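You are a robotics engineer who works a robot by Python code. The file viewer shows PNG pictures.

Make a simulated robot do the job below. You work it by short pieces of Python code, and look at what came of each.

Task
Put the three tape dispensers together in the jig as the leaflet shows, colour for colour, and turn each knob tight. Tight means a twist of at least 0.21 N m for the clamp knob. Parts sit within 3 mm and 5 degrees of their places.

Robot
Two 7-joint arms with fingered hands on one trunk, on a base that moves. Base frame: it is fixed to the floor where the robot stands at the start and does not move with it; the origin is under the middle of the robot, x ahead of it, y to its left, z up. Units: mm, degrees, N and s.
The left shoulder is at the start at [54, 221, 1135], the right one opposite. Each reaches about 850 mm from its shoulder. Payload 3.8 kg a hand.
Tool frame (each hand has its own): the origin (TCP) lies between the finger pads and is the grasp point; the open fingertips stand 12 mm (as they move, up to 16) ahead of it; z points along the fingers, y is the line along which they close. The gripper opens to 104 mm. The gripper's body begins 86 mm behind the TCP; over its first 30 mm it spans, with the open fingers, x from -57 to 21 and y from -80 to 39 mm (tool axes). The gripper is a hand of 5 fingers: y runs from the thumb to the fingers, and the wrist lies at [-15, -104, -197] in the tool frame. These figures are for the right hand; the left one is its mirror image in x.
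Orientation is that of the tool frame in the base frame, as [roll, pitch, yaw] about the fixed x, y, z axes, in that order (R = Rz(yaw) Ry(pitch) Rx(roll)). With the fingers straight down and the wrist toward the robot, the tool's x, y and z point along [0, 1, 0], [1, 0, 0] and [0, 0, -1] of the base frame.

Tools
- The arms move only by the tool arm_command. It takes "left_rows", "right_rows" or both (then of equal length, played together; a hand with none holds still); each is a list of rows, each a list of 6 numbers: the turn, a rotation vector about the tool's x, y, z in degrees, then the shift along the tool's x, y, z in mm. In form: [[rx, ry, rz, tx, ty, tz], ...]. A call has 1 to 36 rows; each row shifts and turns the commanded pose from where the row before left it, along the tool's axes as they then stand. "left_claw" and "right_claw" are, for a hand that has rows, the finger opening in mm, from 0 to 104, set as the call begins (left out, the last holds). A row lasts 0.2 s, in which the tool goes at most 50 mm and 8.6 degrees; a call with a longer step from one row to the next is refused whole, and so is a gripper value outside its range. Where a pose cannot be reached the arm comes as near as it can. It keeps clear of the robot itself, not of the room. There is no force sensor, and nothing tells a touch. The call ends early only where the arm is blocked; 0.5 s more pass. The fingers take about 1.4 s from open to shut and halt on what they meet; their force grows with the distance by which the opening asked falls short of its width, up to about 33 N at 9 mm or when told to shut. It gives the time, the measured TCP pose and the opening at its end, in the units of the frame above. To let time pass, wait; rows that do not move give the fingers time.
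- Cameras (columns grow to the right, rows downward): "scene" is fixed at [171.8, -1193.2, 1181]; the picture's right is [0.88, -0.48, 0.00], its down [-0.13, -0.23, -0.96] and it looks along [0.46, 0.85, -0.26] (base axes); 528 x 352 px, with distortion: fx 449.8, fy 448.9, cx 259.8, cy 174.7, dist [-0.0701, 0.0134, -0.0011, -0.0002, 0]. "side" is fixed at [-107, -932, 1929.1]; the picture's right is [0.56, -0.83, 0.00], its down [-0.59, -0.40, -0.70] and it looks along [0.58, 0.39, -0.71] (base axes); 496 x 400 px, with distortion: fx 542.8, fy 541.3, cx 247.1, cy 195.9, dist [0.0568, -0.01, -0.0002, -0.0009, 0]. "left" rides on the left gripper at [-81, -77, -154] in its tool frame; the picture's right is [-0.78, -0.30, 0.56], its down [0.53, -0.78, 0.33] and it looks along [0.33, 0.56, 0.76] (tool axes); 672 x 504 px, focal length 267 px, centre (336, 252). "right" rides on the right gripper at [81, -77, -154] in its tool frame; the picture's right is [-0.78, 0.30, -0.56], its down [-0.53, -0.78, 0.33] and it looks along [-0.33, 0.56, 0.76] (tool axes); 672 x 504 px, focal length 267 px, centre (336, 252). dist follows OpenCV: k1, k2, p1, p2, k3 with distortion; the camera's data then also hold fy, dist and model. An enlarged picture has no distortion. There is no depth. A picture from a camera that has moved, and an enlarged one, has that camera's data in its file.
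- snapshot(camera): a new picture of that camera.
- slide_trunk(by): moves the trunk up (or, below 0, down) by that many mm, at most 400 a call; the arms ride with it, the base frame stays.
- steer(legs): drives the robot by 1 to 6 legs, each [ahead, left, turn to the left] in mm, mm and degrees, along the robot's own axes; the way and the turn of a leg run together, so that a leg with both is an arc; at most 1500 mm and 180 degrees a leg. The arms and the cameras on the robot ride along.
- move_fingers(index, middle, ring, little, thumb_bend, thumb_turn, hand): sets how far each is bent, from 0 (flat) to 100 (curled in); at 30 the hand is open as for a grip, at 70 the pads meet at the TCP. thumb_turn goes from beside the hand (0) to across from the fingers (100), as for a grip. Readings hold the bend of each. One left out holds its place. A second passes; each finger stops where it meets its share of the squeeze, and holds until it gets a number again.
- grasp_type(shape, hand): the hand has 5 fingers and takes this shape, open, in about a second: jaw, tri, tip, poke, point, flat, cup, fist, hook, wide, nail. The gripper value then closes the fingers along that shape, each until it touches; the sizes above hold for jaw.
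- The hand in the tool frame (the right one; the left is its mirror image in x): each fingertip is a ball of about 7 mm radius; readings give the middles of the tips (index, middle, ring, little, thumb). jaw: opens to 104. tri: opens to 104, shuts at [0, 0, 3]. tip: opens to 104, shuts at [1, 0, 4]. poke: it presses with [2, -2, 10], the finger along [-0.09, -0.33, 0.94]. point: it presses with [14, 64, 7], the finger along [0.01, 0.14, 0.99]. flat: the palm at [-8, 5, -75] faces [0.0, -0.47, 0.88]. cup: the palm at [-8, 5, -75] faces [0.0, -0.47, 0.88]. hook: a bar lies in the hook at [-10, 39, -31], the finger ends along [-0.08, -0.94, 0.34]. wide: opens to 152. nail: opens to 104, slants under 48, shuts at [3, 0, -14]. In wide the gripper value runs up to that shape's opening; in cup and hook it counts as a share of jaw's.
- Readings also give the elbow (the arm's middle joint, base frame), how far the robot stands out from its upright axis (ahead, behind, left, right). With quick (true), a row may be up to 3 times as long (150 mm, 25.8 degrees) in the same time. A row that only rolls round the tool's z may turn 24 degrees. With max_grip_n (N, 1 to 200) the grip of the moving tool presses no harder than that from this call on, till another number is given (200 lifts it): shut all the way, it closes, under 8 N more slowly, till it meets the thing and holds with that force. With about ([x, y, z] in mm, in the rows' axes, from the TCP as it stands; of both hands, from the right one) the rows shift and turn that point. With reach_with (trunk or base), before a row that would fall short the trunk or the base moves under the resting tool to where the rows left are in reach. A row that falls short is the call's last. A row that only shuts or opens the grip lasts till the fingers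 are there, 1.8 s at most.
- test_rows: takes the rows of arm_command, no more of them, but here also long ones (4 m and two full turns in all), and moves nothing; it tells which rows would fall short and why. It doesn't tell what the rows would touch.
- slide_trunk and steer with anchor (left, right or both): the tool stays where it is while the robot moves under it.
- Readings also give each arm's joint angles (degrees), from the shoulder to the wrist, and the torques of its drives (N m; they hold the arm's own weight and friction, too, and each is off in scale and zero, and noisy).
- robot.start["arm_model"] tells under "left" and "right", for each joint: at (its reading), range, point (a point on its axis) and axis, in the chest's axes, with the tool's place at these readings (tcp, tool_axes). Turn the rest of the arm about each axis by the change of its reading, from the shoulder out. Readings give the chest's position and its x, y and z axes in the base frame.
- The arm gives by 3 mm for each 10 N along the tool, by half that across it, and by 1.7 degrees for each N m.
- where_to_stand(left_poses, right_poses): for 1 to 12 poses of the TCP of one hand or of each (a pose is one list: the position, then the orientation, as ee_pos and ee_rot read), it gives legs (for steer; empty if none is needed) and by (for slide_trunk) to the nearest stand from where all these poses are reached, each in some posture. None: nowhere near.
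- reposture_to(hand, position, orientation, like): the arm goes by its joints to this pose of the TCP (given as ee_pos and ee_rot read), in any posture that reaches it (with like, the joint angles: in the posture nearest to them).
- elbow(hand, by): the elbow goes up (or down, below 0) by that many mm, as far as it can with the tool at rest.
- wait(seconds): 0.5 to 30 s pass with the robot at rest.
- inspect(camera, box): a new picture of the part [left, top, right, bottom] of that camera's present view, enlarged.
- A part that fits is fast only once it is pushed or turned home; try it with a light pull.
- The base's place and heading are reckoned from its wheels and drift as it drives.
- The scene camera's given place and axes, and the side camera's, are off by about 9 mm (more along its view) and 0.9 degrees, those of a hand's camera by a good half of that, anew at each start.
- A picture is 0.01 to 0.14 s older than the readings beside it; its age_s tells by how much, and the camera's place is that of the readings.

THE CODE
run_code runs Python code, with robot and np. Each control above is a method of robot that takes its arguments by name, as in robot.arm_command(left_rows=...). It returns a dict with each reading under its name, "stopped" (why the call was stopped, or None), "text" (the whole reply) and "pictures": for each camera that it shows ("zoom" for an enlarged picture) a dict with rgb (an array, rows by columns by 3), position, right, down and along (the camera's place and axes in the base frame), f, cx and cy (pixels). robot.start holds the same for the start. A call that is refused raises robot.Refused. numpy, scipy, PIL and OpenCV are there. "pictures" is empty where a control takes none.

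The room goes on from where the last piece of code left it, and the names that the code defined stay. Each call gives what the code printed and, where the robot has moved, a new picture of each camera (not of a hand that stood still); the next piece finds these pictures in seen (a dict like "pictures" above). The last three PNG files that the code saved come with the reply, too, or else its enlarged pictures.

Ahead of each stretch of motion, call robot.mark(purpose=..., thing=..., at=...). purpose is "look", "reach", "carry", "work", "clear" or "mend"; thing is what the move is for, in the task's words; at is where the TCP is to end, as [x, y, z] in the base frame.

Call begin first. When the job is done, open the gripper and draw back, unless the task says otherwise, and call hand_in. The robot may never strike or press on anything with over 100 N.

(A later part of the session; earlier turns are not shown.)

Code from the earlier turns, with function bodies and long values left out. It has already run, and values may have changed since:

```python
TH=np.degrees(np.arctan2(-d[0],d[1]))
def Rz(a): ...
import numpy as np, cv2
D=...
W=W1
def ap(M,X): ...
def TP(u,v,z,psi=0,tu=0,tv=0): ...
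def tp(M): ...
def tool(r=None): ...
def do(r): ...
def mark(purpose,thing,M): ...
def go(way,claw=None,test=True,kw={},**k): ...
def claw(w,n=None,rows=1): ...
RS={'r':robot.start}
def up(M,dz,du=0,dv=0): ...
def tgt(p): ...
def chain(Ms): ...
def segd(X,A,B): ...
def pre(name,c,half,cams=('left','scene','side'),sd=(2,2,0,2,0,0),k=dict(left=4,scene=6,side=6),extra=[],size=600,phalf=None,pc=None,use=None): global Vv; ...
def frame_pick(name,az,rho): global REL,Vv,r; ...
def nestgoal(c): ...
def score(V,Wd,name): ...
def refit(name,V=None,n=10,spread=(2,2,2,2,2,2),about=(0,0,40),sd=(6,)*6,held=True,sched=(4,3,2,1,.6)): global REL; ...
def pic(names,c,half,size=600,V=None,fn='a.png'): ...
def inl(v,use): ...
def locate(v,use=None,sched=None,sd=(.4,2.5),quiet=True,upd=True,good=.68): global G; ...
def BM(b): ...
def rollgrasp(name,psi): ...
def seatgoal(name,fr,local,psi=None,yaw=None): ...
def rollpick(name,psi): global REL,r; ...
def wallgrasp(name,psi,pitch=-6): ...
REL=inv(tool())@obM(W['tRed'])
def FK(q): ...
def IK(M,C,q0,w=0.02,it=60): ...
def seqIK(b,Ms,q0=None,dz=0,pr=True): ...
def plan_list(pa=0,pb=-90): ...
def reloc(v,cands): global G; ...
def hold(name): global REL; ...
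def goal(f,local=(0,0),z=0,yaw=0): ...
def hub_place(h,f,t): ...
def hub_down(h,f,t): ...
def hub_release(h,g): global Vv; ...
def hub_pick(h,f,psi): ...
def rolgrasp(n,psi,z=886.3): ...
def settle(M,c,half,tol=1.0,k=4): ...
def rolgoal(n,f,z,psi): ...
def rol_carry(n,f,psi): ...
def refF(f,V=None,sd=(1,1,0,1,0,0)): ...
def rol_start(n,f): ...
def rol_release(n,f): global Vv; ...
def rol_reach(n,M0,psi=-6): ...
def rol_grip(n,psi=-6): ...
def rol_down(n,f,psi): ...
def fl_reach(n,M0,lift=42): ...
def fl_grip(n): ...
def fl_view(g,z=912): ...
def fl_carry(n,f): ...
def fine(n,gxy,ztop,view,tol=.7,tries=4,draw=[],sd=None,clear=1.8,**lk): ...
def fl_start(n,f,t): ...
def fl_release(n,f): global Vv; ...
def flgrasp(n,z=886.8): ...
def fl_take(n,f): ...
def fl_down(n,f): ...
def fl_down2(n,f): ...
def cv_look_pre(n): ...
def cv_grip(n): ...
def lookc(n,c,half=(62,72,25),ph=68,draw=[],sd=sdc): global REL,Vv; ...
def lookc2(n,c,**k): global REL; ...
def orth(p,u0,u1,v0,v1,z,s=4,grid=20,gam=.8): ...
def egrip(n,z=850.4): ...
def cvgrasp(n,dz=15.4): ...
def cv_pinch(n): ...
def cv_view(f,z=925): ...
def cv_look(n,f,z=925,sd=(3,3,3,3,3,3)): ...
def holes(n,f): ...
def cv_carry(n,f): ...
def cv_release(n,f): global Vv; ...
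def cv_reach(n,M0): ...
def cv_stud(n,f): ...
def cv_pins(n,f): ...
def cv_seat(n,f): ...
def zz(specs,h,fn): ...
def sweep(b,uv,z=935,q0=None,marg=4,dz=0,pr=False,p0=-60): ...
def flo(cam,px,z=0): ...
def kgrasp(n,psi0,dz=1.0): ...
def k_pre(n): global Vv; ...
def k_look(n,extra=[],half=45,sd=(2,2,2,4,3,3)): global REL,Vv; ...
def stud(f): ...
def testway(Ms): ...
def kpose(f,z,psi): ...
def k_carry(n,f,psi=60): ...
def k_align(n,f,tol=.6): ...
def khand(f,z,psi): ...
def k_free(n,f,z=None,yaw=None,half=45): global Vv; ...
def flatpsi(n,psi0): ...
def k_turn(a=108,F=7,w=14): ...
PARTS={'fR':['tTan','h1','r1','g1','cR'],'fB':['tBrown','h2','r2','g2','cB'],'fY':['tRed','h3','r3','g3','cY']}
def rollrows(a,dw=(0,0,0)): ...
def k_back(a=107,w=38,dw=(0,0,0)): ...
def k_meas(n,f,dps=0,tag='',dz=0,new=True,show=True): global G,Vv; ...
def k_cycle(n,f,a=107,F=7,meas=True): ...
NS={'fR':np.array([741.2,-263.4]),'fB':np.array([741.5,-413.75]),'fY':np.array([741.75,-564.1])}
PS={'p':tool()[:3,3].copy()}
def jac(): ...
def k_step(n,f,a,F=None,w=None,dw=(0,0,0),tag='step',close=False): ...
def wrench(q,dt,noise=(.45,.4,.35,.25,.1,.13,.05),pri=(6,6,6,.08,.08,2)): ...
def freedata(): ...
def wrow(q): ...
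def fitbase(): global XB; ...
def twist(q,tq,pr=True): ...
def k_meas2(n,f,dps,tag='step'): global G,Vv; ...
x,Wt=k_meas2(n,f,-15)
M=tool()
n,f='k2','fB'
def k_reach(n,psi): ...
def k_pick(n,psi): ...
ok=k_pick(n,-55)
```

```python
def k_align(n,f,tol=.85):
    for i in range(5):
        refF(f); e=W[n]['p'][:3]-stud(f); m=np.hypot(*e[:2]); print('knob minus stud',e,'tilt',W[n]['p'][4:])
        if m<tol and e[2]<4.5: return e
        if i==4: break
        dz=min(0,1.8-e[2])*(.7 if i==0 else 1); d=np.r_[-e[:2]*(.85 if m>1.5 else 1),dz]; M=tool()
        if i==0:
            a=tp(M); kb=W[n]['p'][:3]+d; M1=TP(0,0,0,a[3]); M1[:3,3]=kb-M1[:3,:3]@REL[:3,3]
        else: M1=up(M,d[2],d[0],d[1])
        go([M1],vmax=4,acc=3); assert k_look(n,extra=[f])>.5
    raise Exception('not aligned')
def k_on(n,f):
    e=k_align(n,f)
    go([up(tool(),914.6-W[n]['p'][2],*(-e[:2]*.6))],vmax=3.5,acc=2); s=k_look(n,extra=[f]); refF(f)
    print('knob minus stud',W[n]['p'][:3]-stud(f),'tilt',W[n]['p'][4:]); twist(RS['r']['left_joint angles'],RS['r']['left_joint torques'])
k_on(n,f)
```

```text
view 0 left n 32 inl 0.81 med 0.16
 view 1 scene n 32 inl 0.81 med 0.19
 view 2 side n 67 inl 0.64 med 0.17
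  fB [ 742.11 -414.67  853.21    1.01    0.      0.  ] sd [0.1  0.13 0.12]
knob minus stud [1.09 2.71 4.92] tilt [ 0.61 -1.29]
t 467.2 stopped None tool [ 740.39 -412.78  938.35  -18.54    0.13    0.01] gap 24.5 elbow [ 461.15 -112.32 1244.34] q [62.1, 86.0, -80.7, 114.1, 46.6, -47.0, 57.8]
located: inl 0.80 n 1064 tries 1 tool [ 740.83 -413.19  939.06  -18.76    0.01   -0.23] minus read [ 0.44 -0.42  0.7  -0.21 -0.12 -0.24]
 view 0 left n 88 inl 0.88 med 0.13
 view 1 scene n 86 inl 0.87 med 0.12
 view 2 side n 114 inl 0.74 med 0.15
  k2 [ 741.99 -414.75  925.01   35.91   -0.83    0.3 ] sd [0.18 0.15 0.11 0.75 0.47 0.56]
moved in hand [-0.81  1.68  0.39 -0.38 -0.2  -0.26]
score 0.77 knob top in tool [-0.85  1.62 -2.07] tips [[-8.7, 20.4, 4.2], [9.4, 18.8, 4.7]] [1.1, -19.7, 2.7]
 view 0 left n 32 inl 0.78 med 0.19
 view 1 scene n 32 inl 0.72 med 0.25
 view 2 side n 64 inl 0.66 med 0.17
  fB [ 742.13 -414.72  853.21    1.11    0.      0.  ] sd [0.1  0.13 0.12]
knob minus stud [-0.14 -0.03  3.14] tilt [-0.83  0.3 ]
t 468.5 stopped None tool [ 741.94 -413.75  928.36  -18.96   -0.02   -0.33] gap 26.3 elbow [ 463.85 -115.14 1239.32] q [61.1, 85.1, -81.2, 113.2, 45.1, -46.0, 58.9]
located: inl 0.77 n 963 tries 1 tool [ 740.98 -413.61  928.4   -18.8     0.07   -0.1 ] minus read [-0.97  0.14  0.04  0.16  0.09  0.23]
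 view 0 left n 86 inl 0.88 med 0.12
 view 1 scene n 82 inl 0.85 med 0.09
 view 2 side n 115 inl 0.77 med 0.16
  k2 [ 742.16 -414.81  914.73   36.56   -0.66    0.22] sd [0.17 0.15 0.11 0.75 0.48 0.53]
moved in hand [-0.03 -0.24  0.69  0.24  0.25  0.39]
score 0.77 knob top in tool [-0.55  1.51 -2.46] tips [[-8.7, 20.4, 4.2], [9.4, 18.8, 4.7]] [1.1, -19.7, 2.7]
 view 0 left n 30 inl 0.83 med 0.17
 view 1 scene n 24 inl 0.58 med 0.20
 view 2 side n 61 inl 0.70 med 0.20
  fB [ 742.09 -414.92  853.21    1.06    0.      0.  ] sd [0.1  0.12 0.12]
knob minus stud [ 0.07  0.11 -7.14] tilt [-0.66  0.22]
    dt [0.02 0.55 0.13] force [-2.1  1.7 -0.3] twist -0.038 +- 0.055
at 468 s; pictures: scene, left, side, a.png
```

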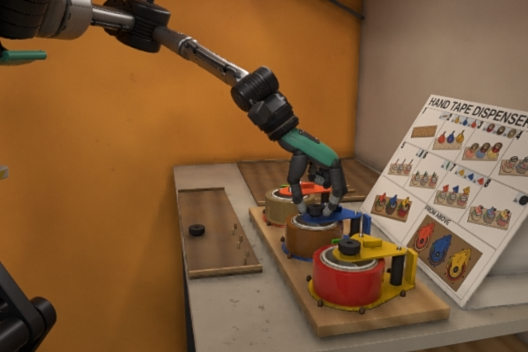

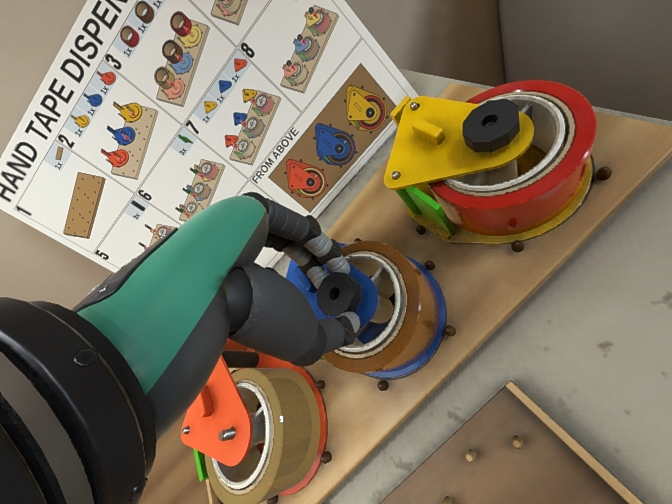

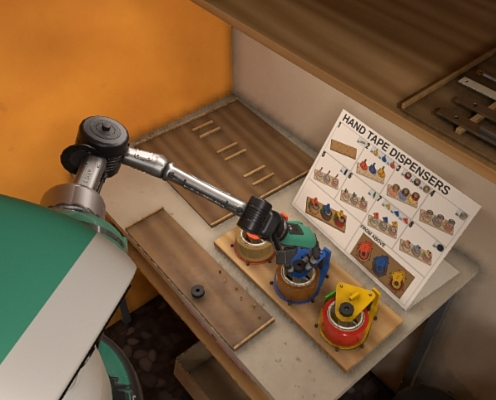

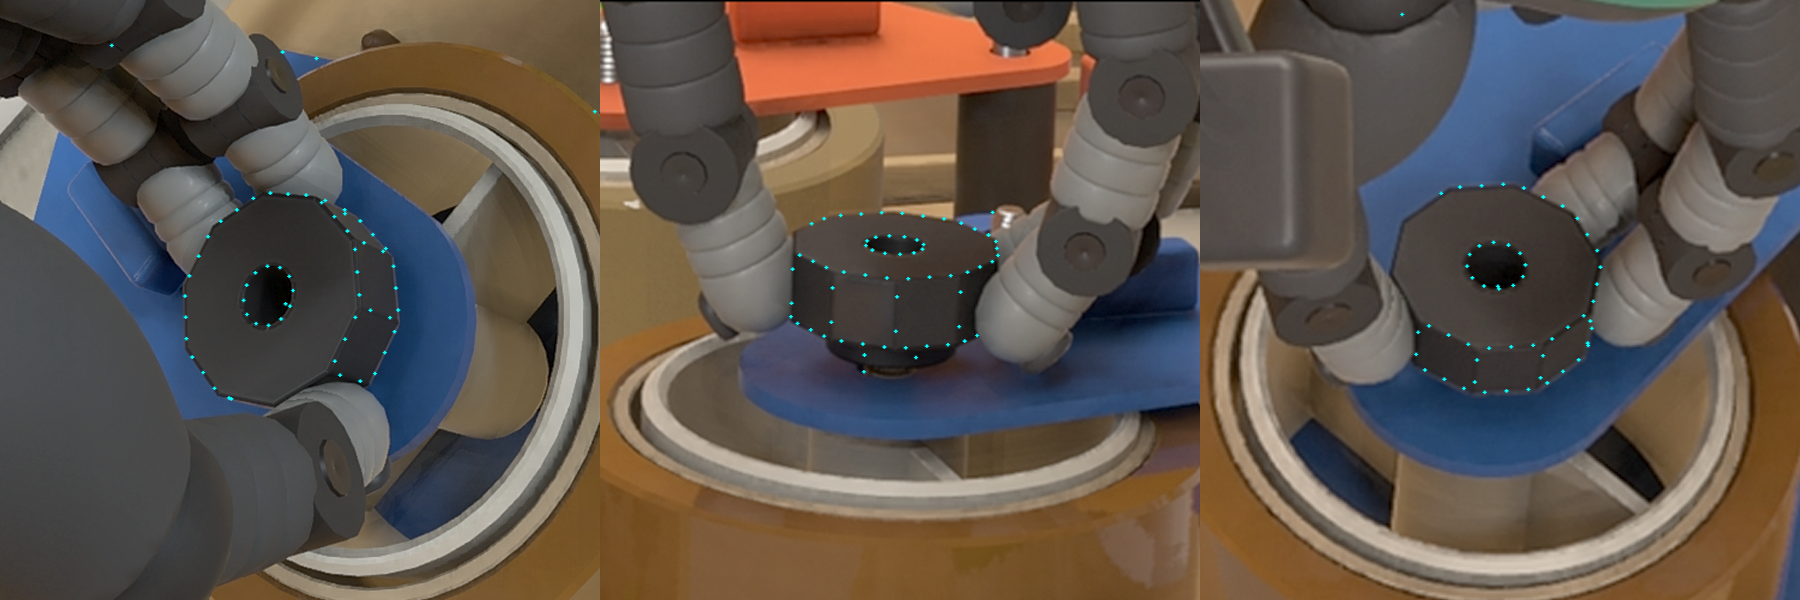

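```python
def k_first(n,f):
    mark('work','clamp knob',tool()); a=tp(tool())[3]+122; TH[n]=W[n]['p'][3]-W[f]['p'][3]
    R0=tool()[:3,:3]; k=np.r_[REL[:2,3],0]; dw=.6*(R0@k-R0@Rz(a)@k)+[0,0,-.5]; p0=tool()[:3,3].copy()
    do(robot.arm_command(left_rows=rollrows(a,dw)))
    want=np.r_[.5*(NS[f]+W[n]['p'][:2])+[-.5,-.3],929.3]
    k_back(105,dw=np.clip(want-p0-dw,-1.8,1.8)); out=k_meas(n,f,-a,'back',dz=-1.25*a/360); PS['p']=tool()[:3,3].copy(); return out
def k_cycle(n,f,a=105,F=7):
    zt=W[n]['p'][2]+D['kn_h']-1.25*a/360
    want=np.r_[.5*(NS[f]+W[n]['p'][:2])+[-.5,-.3],max(zt-.8,927.8)]; e=want-PS['p']
    k_turn(a,F); r=RS['r']; twist(r['left_joint angles'],r['left_joint torques']); dw=np.clip(e*.6+[0,0,1.25*a/360],-1.5,1.5); dw[:2]*=np.abs(dw[:2])>.25
    k_back(a,dw=dw); out=k_meas(n,f,-a+4,'back',dz=-1.25*a/360); PS['p']=tool()[:3,3].copy()
    print('    turned so far %.0f'%(TH[n]-W[n]['p'][3]+W[f]['p'][3])); return out
TH={}
d,sc=k_first(n,f)
for i in range(2):
    if abs(d)>12 or sc<.55: break
    d,sc=k_cycle(n,f)
```

```text
t 470.1 stopped None tool [ 741.61 -415.1   928.4  -121.7     0.05    0.09] gap 23.9 elbow [ 526.4  -188.07 1210.97] q [68.3, 65.5, -79.3, 68.2, 122.9, -78.7, -98.5]
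t 472.9 stopped None tool [ 739.22 -414.74  930.41  -17.      0.1     0.  ] gap 36.7 elbow [ 465.51 -118.53 1238.42] q [60.2, 84.9, -80.1, 114.0, 43.8, -47.8, 61.6]
located: inl 0.80 n 1001 tries 1 tool [ 739.13 -416.12  929.78  -16.97   -0.01   -0.16] minus read [-0.09 -1.38 -0.62  0.02 -0.11 -0.17]
back score 0.75 lag 4.9 knob [ 740.96 -414.63  914.34  -61.73   -0.58    0.12] above cover 3.08 top in tool [ 2.14  1.27 -0.69]
    tool [ 739.15 -416.14  929.77  -16.97] frame [ 741.05 -414.71  853.24    1.56    0.03   -0.06] cover [908.23   1.52  -0.35   0.38] tq [7.73, 4.61, 8.51, 0.47, -0.37, 0.19, -0.15]
t 475.3 stopped None tool [ 740.48 -416.8   930.48 -121.57   -0.21   -0.3 ] gap 25.1 elbow [ 523.81 -191.34 1208.52] q [66.7, 65.5, -77.8, 68.6, 122.2, -78.2, -98.3]
    dt [ 0.56  0.25 -0.01] force [ 1.4  2.5 -0.3] twist -0.003 +- 0.055
t 478.1 stopped None tool [ 740.83 -416.9   930.68  -16.97    0.06   -0.26] gap 39.8 elbow [ 464.45 -120.57 1238.5 ] q [58.4, 84.4, -78.8, 113.2, 43.5, -47.5, 61.4]
located: inl 0.76 n 1007 tries 1 tool [ 740.75 -415.07  930.24  -17.      0.1    -0.2 ] minus read [-0.07  1.83 -0.43 -0.02  0.03  0.06]
back score 0.75 lag -4.9 knob [ 742.23 -414.77  914.07 -167.65   -0.48    0.37] above cover 2.74 top in tool [0.93 1.3  0.03]
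    tool [ 740.82 -415.15  930.22  -16.99] frame [ 741.69 -414.72  853.26    0.37    0.03   -0.08] cover [908.31  -0.1   -0.27   0.41] tq [8.02, 5.0, 8.47, 0.39, -0.38, 0.18, -0.13]
    turned so far 204
t 480.5 stopped None tool [ 739.72 -413.49  928.12 -121.49   -0.15   -0.22] gap 26.4 elbow [ 517.43 -187.3  1206.11] q [64.0, 65.3, -73.8, 68.5, 120.4, -79.2, -97.9]
    dt [ 0.34  0.29 -0.03] force [ 1.5  1.5 -0.2] twist 0.001 +- 0.055
t 483.4 stopped None tool [ 741.74 -413.64  928.22  -16.79    0.09   -0.27] gap 38.2 elbow [ 466.61 -117.43 1238.35] q [54.6, 84.1, -74.8, 112.8, 43.2, -47.6, 61.0]
located: inl 0.82 n 1014 tries 1 tool [ 742.51 -414.79  929.11  -16.98    0.17   -0.3 ] minus read [ 0.77 -1.15  0.9  -0.19  0.08 -0.03]
back score 0.77 lag 3.9 knob [ 742.05 -414.71  913.63 -264.77   -0.48    0.2 ] above cover 2.33 top in tool [ 0.13 -0.43 -0.66]
    tool [ 742.48 -414.82  929.1   -16.97] frame [ 742.13 -414.84  853.28    0.41    0.05   -0.09] cover [908.28  -0.13  -0.27   0.43] tq [7.83, 5.31, 8.41, 0.46, -0.41, 0.19, -0.16]
    turned so far 301
at 483 s; pictures: scene, left, side, a.png
```

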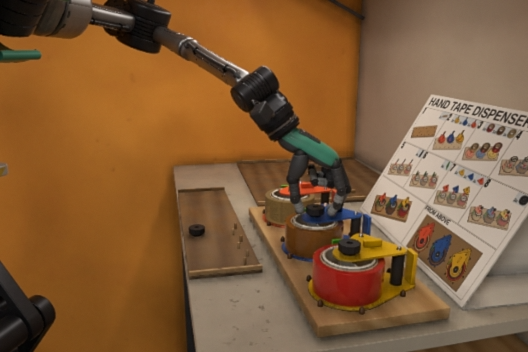

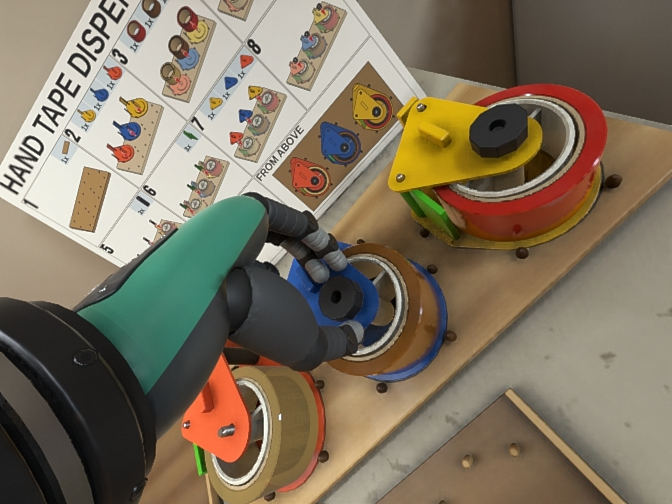

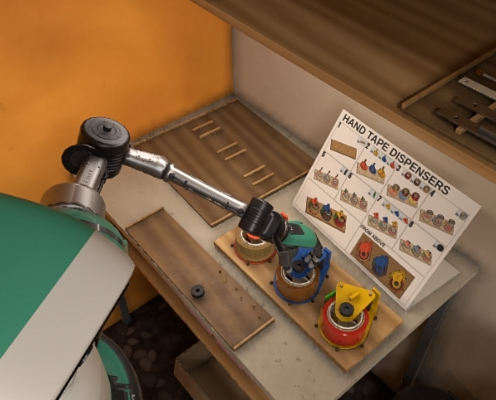

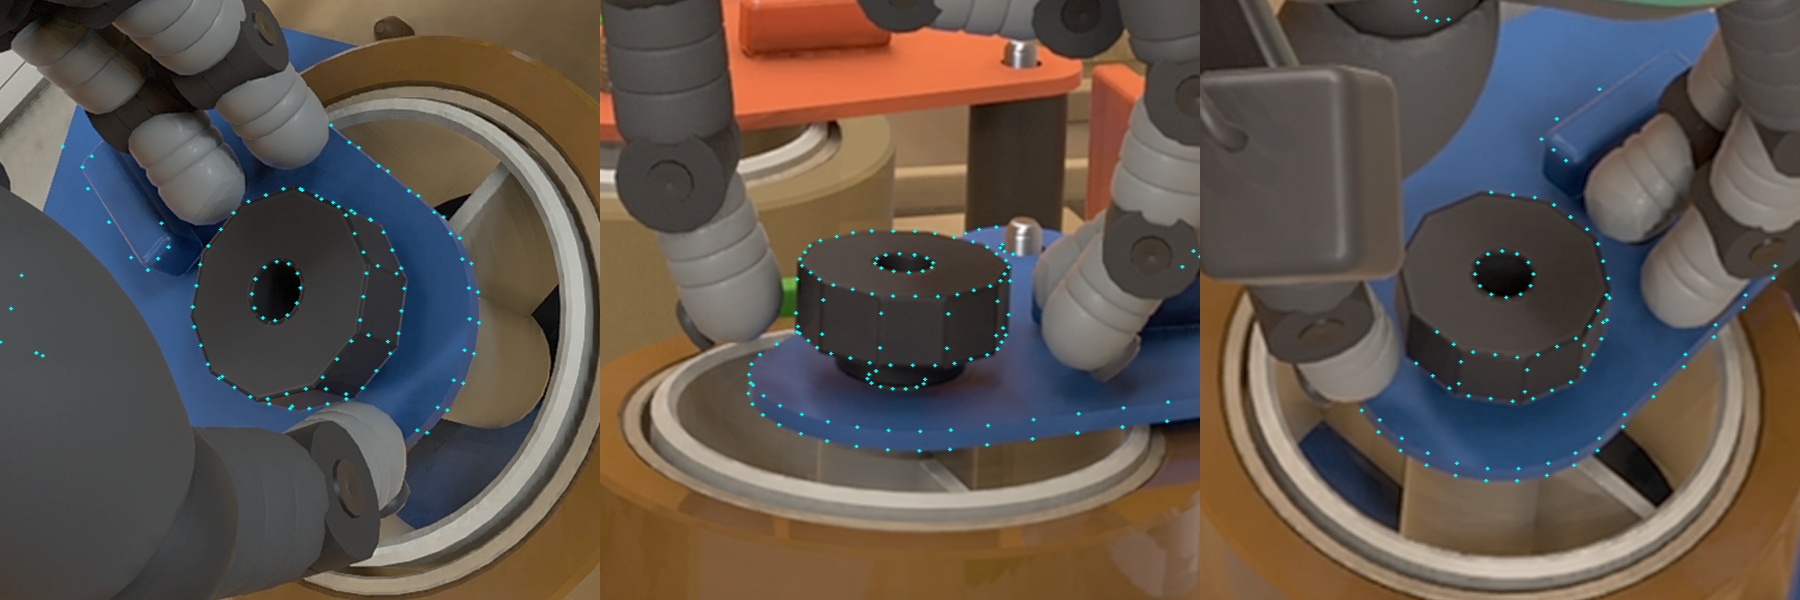

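```python
for i in range(4):
    d,sc=k_cycle(n,f)
    if abs(d)>12 or sc<.55: break
```

```text
t 486.1 stopped None tool [ 742.08 -413.79  929.3  -122.17    0.5     0.11] gap 25.4 elbow [ 523.93 -190.55 1209.83] q [65.6, 65.0, -75.7, 67.8, 120.9, -79.7, -98.2]
    dt [-0.15  0.05  0.02] force [ 0.1 -0.8  0.1] twist -0.036 +- 0.055
t 488.8 stopped None tool [ 741.63 -415.48  929.6   -17.07    0.24   -0.42] gap 37.7 elbow [ 465.71 -117.53 1235.55] q [56.4, 84.4, -76.6, 113.1, 43.4, -47.5, 61.1]
located: inl 0.74 n 993 tries 1 tool [ 741.36 -414.29  928.3   -17.66    0.14   -0.17] minus read [-0.27  1.19 -1.3  -0.59 -0.1   0.25]
back score 0.76 lag -2.5 knob [ 741.11 -413.47  913.39 -368.26   -0.41    0.21] above cover 2.09 top in tool [ 0.72 -0.43 -1.19]
    tool [ 741.36 -414.17  928.32  -17.68] frame [ 741.12 -414.37  853.33   -0.62    0.05   -0.08] cover [908.27  -1.72  -0.26   0.45] tq [7.53, 5.46, 8.64, 0.52, -0.54, 0.2, -0.1]
    turned so far 403
t 491.4 stopped None tool [ 743.15 -413.89  927.61 -122.48   -0.09    0.06] gap 26.4 elbow [ 525.24 -188.33 1204.26] q [63.7, 64.9, -73.4, 68.0, 120.0, -79.5, -98.0]
    dt [ 0.13 -0.34  0.07] force [-1.5  0.7 -0.1] twist -0.005 +- 0.055
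t 494.2 stopped None tool [ 743.09 -414.43  927.81  -17.68   -0.08    0.  ] gap 38.2 elbow [ 469.88 -115.53 1239.54] q [56.5, 84.0, -77.3, 112.7, 42.9, -47.1, 61.6]
located: inl 0.77 n 1006 tries 1 tool [ 741.68 -415.16  928.07  -17.01   -0.08   -0.26] minus read [-1.41 -0.73  0.26  0.68  0.   -0.26]
back score 0.78 lag 1.0 knob [ 741.54 -414.71  912.99 -468.29   -0.52    0.13] above cover 1.69 top in tool [ 0.63 -0.32 -1.08]
    tool [ 741.71 -415.26  928.05  -16.99] frame [ 741.62 -414.76  853.34    0.28    0.06   -0.11] cover [908.28  -0.19  -0.27   0.39] tq [7.28, 5.1, 8.46, 0.54, -0.39, 0.17, -0.14]
    turned so far 504
t 496.7 stopped None tool [ 740.83 -413.64  926.64 -121.89   -0.36   -0.13] gap 27.8 elbow [ 522.33 -189.96 1204.14] q [65.7, 65.4, -76.3, 68.0, 121.8, -79.0, -98.9]
    dt [ 0.32 -0.11  0.01] force [-0.2  1.6 -0.2] twist 0.028 +- 0.055
t 499.6 stopped None tool [ 738.73 -413.19  927.74  -16.79    0.06   -0.29] gap 39.5 elbow [ 464.39 -117.57 1237.92] q [56.8, 84.7, -77.3, 113.5, 43.0, -47.4, 61.8]
located: inl 0.80 n 1004 tries 1 tool [ 740.08 -413.85  927.99  -16.84    0.07   -0.38] minus read [ 1.35 -0.66  0.25 -0.05  0.01 -0.09]
back score 0.75 lag 0.7 knob [ 741.82 -414.75  912.61 -568.62   -0.6     0.2 ] above cover 1.34 top in tool [-0.2   1.85 -0.71]
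    tool [ 740.17 -413.85  928.01  -16.85] frame [ 741.88 -414.83  853.34    0.79    0.09   -0.1 ] cover [908.24   0.35  -0.29   0.39] tq [7.59, 5.16, 8.3, 0.4, -0.39, 0.19, -0.13]
    turned so far 605
t 502.1 stopped None tool [ 740.05 -413.06  925.71 -122.25   -0.07   -0.09] gap 26.1 elbow [ 522.31 -191.83 1205.89] q [65.0, 64.7, -75.9, 67.3, 121.2, -79.2, -99.1]
    dt [ 0.07  0.12 -0.04] force [ 0.6  0.3 -0. ] twist 0.031 +- 0.055
t 505.0 stopped None tool [ 741.11 -415.35  928.02  -16.85   -0.02   -0.28] gap 37.6 elbow [ 465.37 -119.02 1238.76] q [56.1, 84.0, -77.0, 112.7, 42.7, -47.2, 61.9]
located: inl 0.78 n 999 tries 1 tool [ 741.3  -414.34  927.34  -17.09    0.21   -0.22] minus read [ 0.18  1.01 -0.68 -0.23  0.23  0.06]
back score 0.76 lag 0.4 knob [ 740.98 -414.64  912.27 -669.18   -0.53    0.34] above cover 1.01 top in tool [-0.18 -0.19 -1.09]
    tool [ 741.31 -414.37  927.31  -17.08] frame [ 741.11 -414.79  853.32   -0.15    0.12   -0.1 ] cover [908.23  -0.47  -0.3    0.42] tq [7.21, 5.31, 8.38, 0.31, -0.54, 0.18, -0.08]
    turned so far 705
at 505 s; pictures: scene, side, a.png
```

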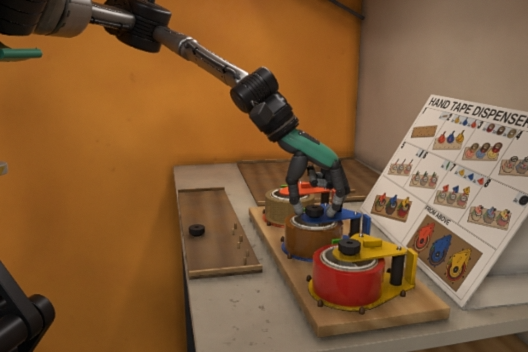

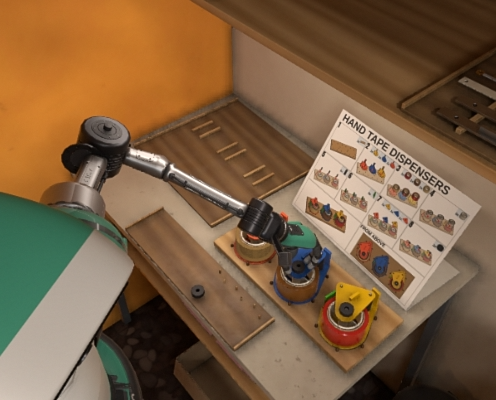

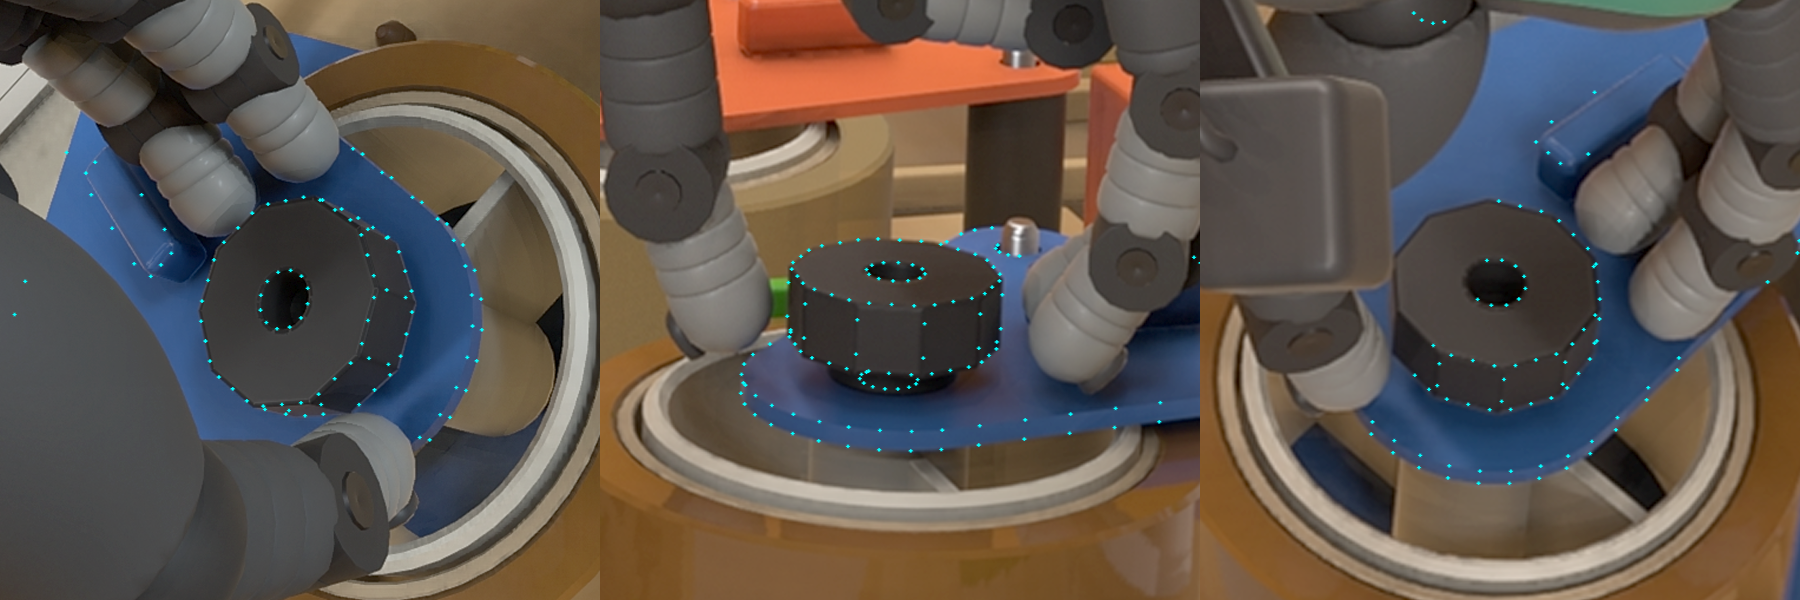

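```python
for i in range(3):
    d,sc=k_cycle(n,f,F=7 if i<2 else 10)
    if abs(d)>12 or sc<.55: break
```

```text
t 507.4 stopped None tool [ 741.56 -413.06  926.31 -122.38    0.48   -0.08] gap 27.7 elbow [ 524.48 -189.54 1207.65] q [66.9, 65.3, -78.4, 68.0, 122.2, -78.5, -98.9]
    dt [-0.   -0.24  0.06] force [-1.1  0.1 -0. ] twist -0.019 +- 0.055
t 510.5 stopped None tool [ 741.33 -412.6   927.71  -17.38    0.54   -0.19] gap 38.7 elbow [ 466.34 -118.22 1241.21] q [58.5, 84.5, -79.2, 113.2, 43.0, -47.3, 61.5]
located: inl 0.77 n 1008 tries 1 tool [ 740.47 -413.26  927.93  -17.13    0.38   -0.26] minus read [-0.86 -0.66  0.22  0.25 -0.16 -0.07]
back score 0.75 lag 0.3 knob [ 740.71 -413.46  912.   -769.83   -0.54    0.3 ] above cover 0.68 top in tool [-0.04  0.36 -0.19]
    tool [ 740.46 -413.16  927.94  -17.15] frame [ 740.69 -414.49  853.38   -0.94    0.11   -0.07] cover [908.3   -1.82  -0.29   0.45] tq [7.36, 4.88, 8.58, 0.9, -0.5, 0.16, -0.14]
    turned so far 804
t 512.9 stopped None tool [ 739.36 -414.42  925.94 -122.14    0.03   -0.35] gap 25.5 elbow [ 523.08 -188.1  1209.31] q [67.1, 65.4, -78.7, 68.2, 122.3, -78.2, -99.0]
    dt [0.12 0.01 0.05] force [-0.   0.5 -0.1] twist -0.049 +- 0.055
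t 515.6 stopped None tool [ 739.87 -415.1   926.34  -16.95    0.17   -0.11] gap 38.0 elbow [ 465.81 -117.08 1238.54] q [58.9, 84.3, -79.6, 113.1, 43.2, -47.2, 61.7]
located: inl 0.80 n 1034 tries 1 tool [ 740.18 -414.19  927.47  -17.51    0.06   -0.16] minus read [ 0.31  0.91  1.13 -0.56 -0.11 -0.05]
back score 0.76 lag -1.4 knob [ 740.56 -413.86  911.62 -872.23   -0.37    0.28] above cover 0.29 top in tool [ 0.77  0.29 -0.34]
    tool [ 740.13 -414.39  927.4   -17.47] frame [ 740.63 -414.17  853.4    -1.08    0.1    -0.07] cover [908.3   -1.52  -0.28   0.43] tq [8.08, 5.02, 8.61, 0.39, -0.39, 0.19, -0.14]
    turned so far 907
t 518.0 stopped None tool [ 741.48 -414.02  927.   -122.37   -0.26   -0.28] gap 25.1 elbow [ 526.84 -189.81 1212.38] q [68.8, 65.7, -80.8, 68.3, 123.6, -77.8, -99.2]
    dt [ 0.45  0.2  -0.06] force [ 1.3  2.1 -0.3] twist 0.056 +- 0.055
t 520.7 stopped None tool [ 738.7  -413.34  926.79  -17.57   -0.05   -0.46] gap 39.0 elbow [ 468.63 -114.12 1237.96] q [61.0, 84.7, -81.7, 113.6, 42.9, -47.2, 62.3]
located: inl 0.75 n 988 tries 1 tool [ 739.36 -414.1   927.09  -17.21    0.14   -0.27] minus read [ 0.66 -0.76  0.3   0.36  0.19  0.19]
back score 0.77 lag -1.9 knob [ 742.29 -414.85  911.25 -975.12   -0.32    0.55] above cover -0.04 top in tool [ 0.3   3.11 -0.26]
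    tool [ 739.39 -414.13  927.1   -17.21] frame [ 740.83 -415.05  853.42    0.02    0.1    -0.08] cover [908.26   0.1   -0.09   0.12] tq [7.12, 4.76, 8.46, 0.44, -0.54, 0.22, -0.14]
    turned so far 1011
at 521 s; pictures: scene, side, a.png
```

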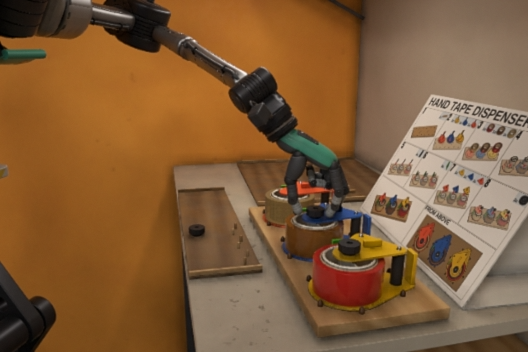

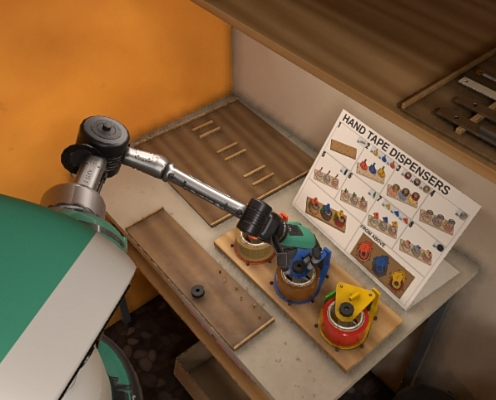

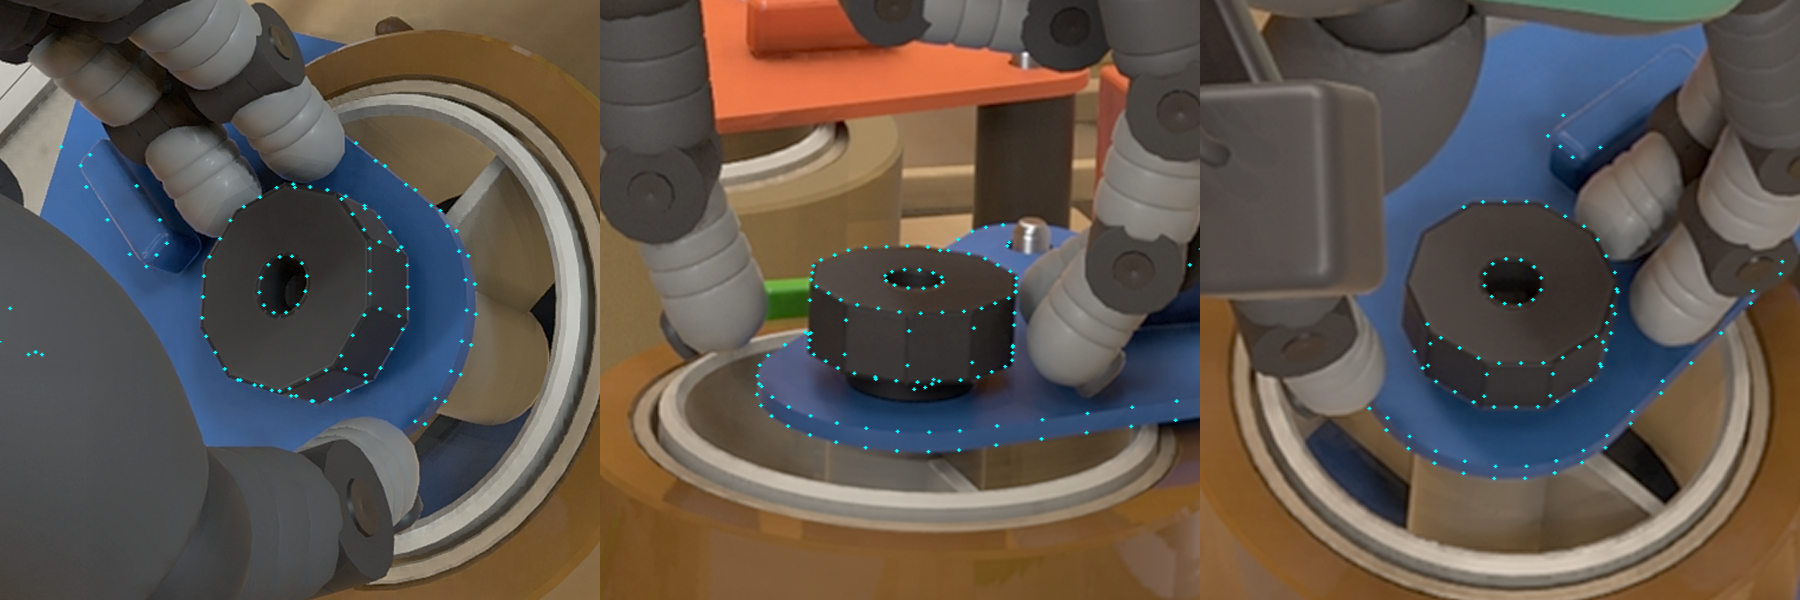

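```python
fitbase()
def k_tight(n,f,a=55):
    e=np.r_[.6*W[n]['p'][:2]+.4*NS[f]+[-.3,0],927.0]-tool()[:3,3]; print('shift',e); R_=tool()[:3,:3]
    do(robot.arm_command(left_rows=[[0,0,0,*map(float,R_.T@e)],[0]*6,[0]*6]+rollrows(a,(0,0,-.5)),left_claw=10,max_grip_n=22))
    y0=W[n]['p'][3]; W[n]['p'][3]=y0-a+24   # expected lag of the fingers about 12 deg
    x,Wt=k_meas2(n,f,-24); print('    total %.0f'%(TH[n]-Wt[n]['p'][3]+Wt[f]['p'][3]),'this step %.1f'%(Wt[n]['p'][3]-y0)); return x,Wt
def k_more(n,f,a,dw=(0,0,0)):
    do(robot.arm_command(left_rows=rollrows(a,dw))); y0=W[n]['p'][3]; W[n]['p'][3]=y0-a+min(a,10)
    x,Wt=k_meas2(n,f,-min(a,10)); print('    total %.0f'%(TH[n]-Wt[n]['p'][3]+Wt[f]['p'][3]),'this step %.1f'%(Wt[n]['p'][3]-y0)); return x,Wt
x,Wt=k_tight(n,f,55)
```

```text
base [-0.74  0.03  0.04 -0.13 -0.1 ] n 29 sd [0.06 0.05 0.04]
shift [ 2.29 -0.28 -0.1 ]
t 522.5 stopped None tool [ 743.78 -414.24  926.7   -72.31    0.45   -0.16] gap 22.6 elbow [ 476.98 -127.84 1239.61] q [61.5, 81.4, -80.1, 93.2, 111.3, -40.3, -46.3]
located: inl 0.70 n 888 tries 1 tool [ 742.76 -413.01  925.69  -71.79    0.46   -0.13] minus read [-1.02  1.23 -1.01  0.52  0.    0.04]
step score 0.67 knob turned -16.7 of -24.0 knob [  742.94  -413.35   911.72 -1022.84     0.29     0.35] rel. frame -1022.2 top in tool [-0.07  0.6  -2.23]
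    tool [ 742.92 -412.82  925.62  -71.86] frame [ 741.14 -414.66  852.98   -0.65    1.31   -0.71] cover [ 742.47 -413.11  908.75   -1.93    0.42    0.31] tips [[-8.0, 16.5, 2.8], [8.6, 16.9, 2.9]] [-2.6, -19.2, 2.0]
    dt [ 0.22  0.64 -0.07] force [ 0.9  3.5 -0.4] twist 0.098 +- 0.062
    total 1058 this step -47.7
at 523 s; pictures: scene, left, side, a.png
```

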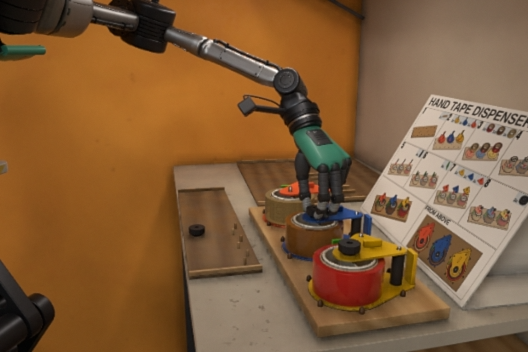

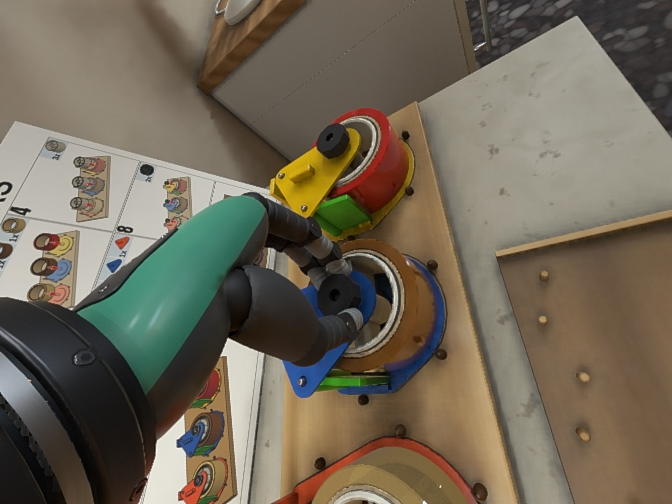

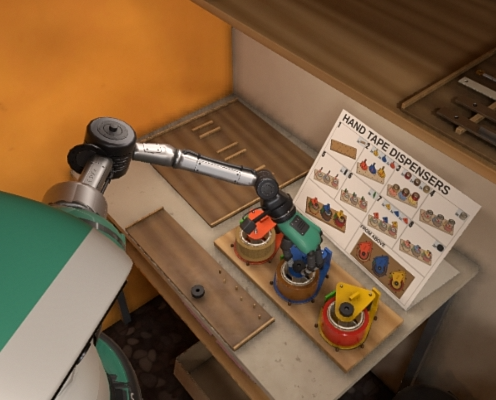

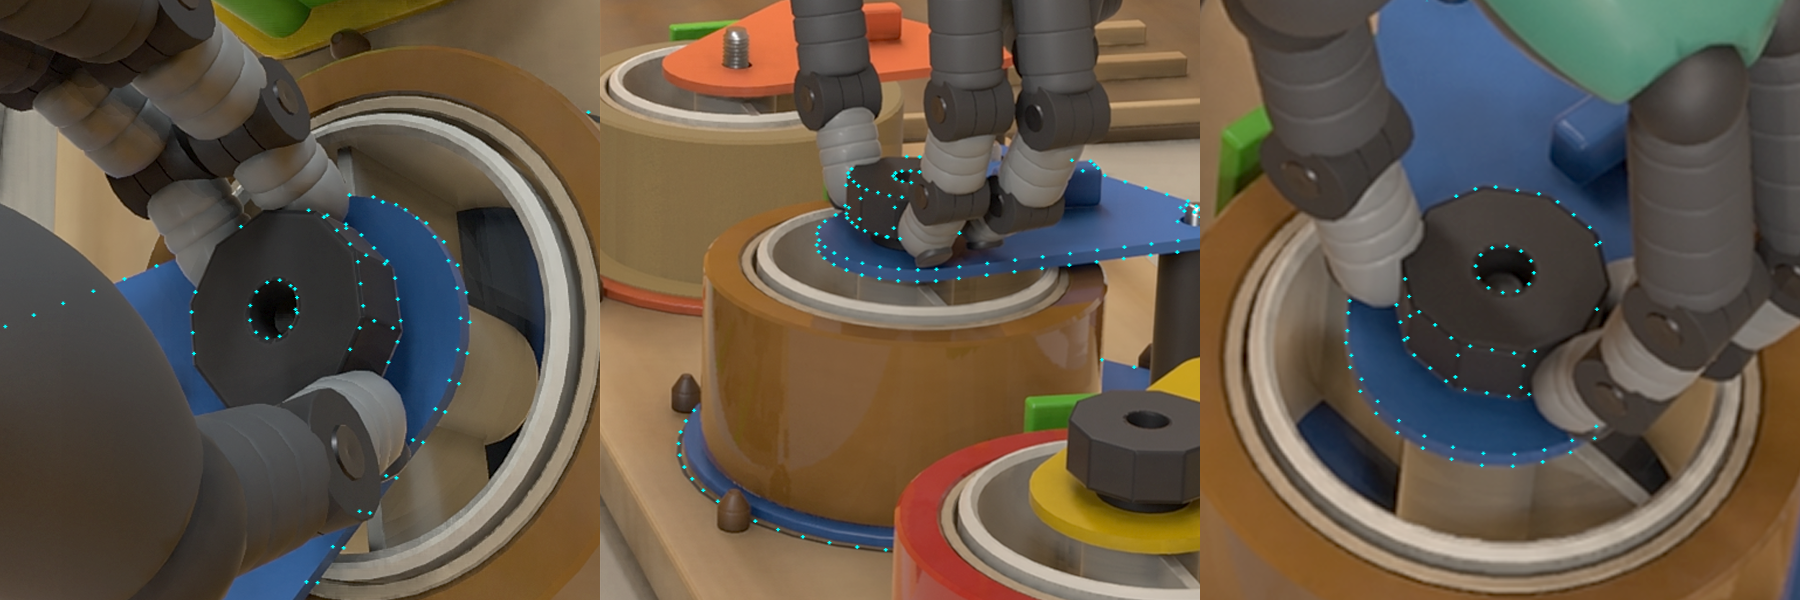

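```python
x,Wt=k_more(n,f,34,(-1.0,.4,-.4))
```

```text
t 523.5 stopped None tool [ 741.2  -411.55  925.32 -105.16    0.14    0.06] gap 22.6 elbow [ 511.07 -164.05 1220.15] q [67.3, 71.8, -81.6, 76.5, 124.6, -65.3, -85.2]
located: inl 0.67 n 661 tries 1 tool [ 742.88 -412.58  926.01 -105.39   -0.13   -0.23] minus read [ 1.68 -1.04  0.69 -0.24 -0.28 -0.29]
step score 0.79 knob turned -5.2 of -10.0 knob [  742.92  -413.48   912.34 -1052.07     1.1      0.97] rel. frame -1051.1 top in tool [ 0.39  0.95 -2.3 ]
    tool [ 743.07 -412.77  926.17 -105.42] frame [ 742.18 -413.5   853.5    -1.01    1.69   -0.31] cover [ 742.38 -413.41  909.29   -2.28    0.94    0.43] tips [[-7.2, 17.5, 3.0], [8.6, 16.9, 2.9]] [-2.6, -19.2, 2.0]
    dt [ 0.41  0.04 -0.11] force [ 0.3  2.4 -0.3] twist 0.156 +- 0.056
    total 1087 this step -29.2
at 524 s; pictures: scene, left, side, a.png
```

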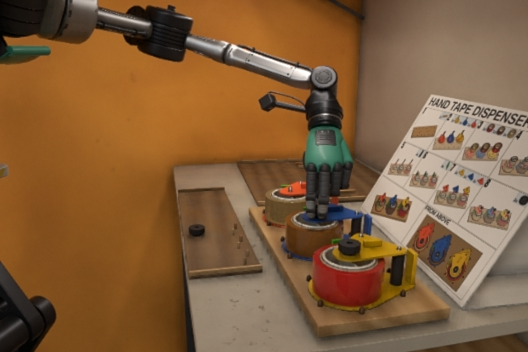

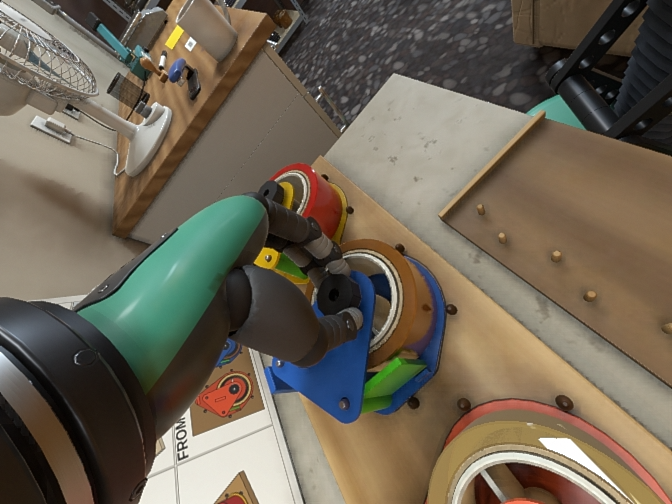

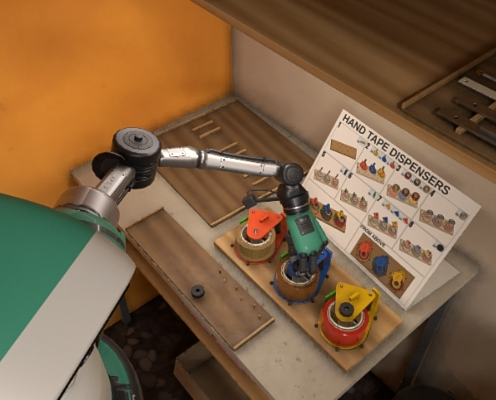

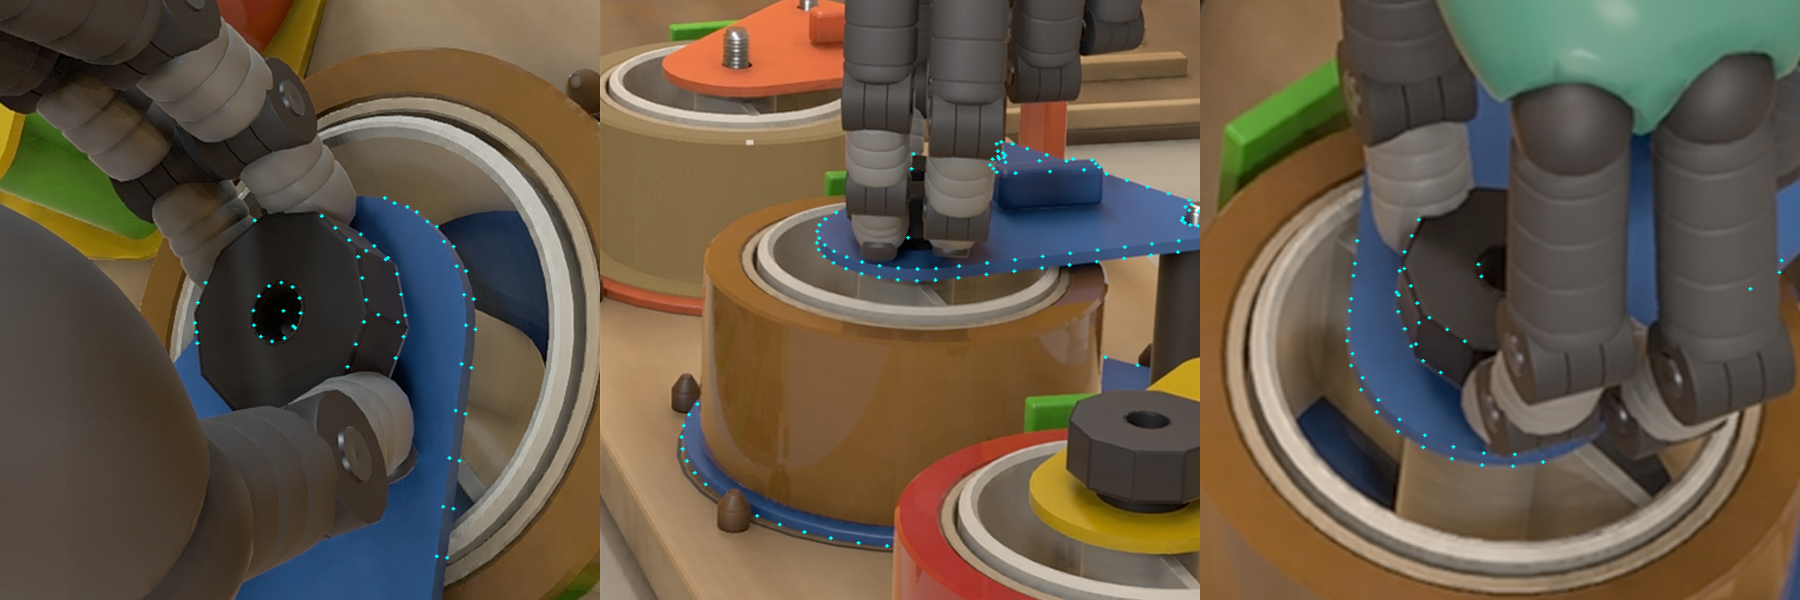

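```python
x,Wt=k_more(n,f,19,(-.9,.6,-1.1))
```

```text
t 524.2 stopped None tool [ 741.51 -413.11  927.27 -124.32    0.03    0.18] gap 22.6 elbow [ 529.8  -195.74 1209.59] q [68.5, 64.6, -80.2, 66.9, 122.7, -79.8, -101.0]
located: inl 0.57 n 572 tries 1 tool [ 742.5  -411.99  927.12 -123.87    0.05    0.22] minus read [ 0.99  1.12 -0.15  0.45  0.03  0.04]
step score 0.78 knob turned -8.8 of -10.0 knob [  741.92  -412.81   911.98 -1069.91     1.22     0.63] rel. frame -1067.7 top in tool [ 0.76  0.81 -2.26]
    tool [ 741.92 -412.05  925.84 -124.04] frame [ 742.15 -412.19  853.23   -2.19    1.46   -0.43] cover [ 741.32 -412.65  909.15   -3.28    0.98    0.21] tips [[-8.1, 17.1, 2.4], [8.6, 16.9, 2.9]] [-2.6, -19.2, 2.0]
    dt [ 0.56 -0.06 -0.27] force [ 1.1  2.9 -0.4] twist 0.332 +- 0.055
    total 1103 this step -17.8
at 524 s; pictures: scene, left, side, a.png
```

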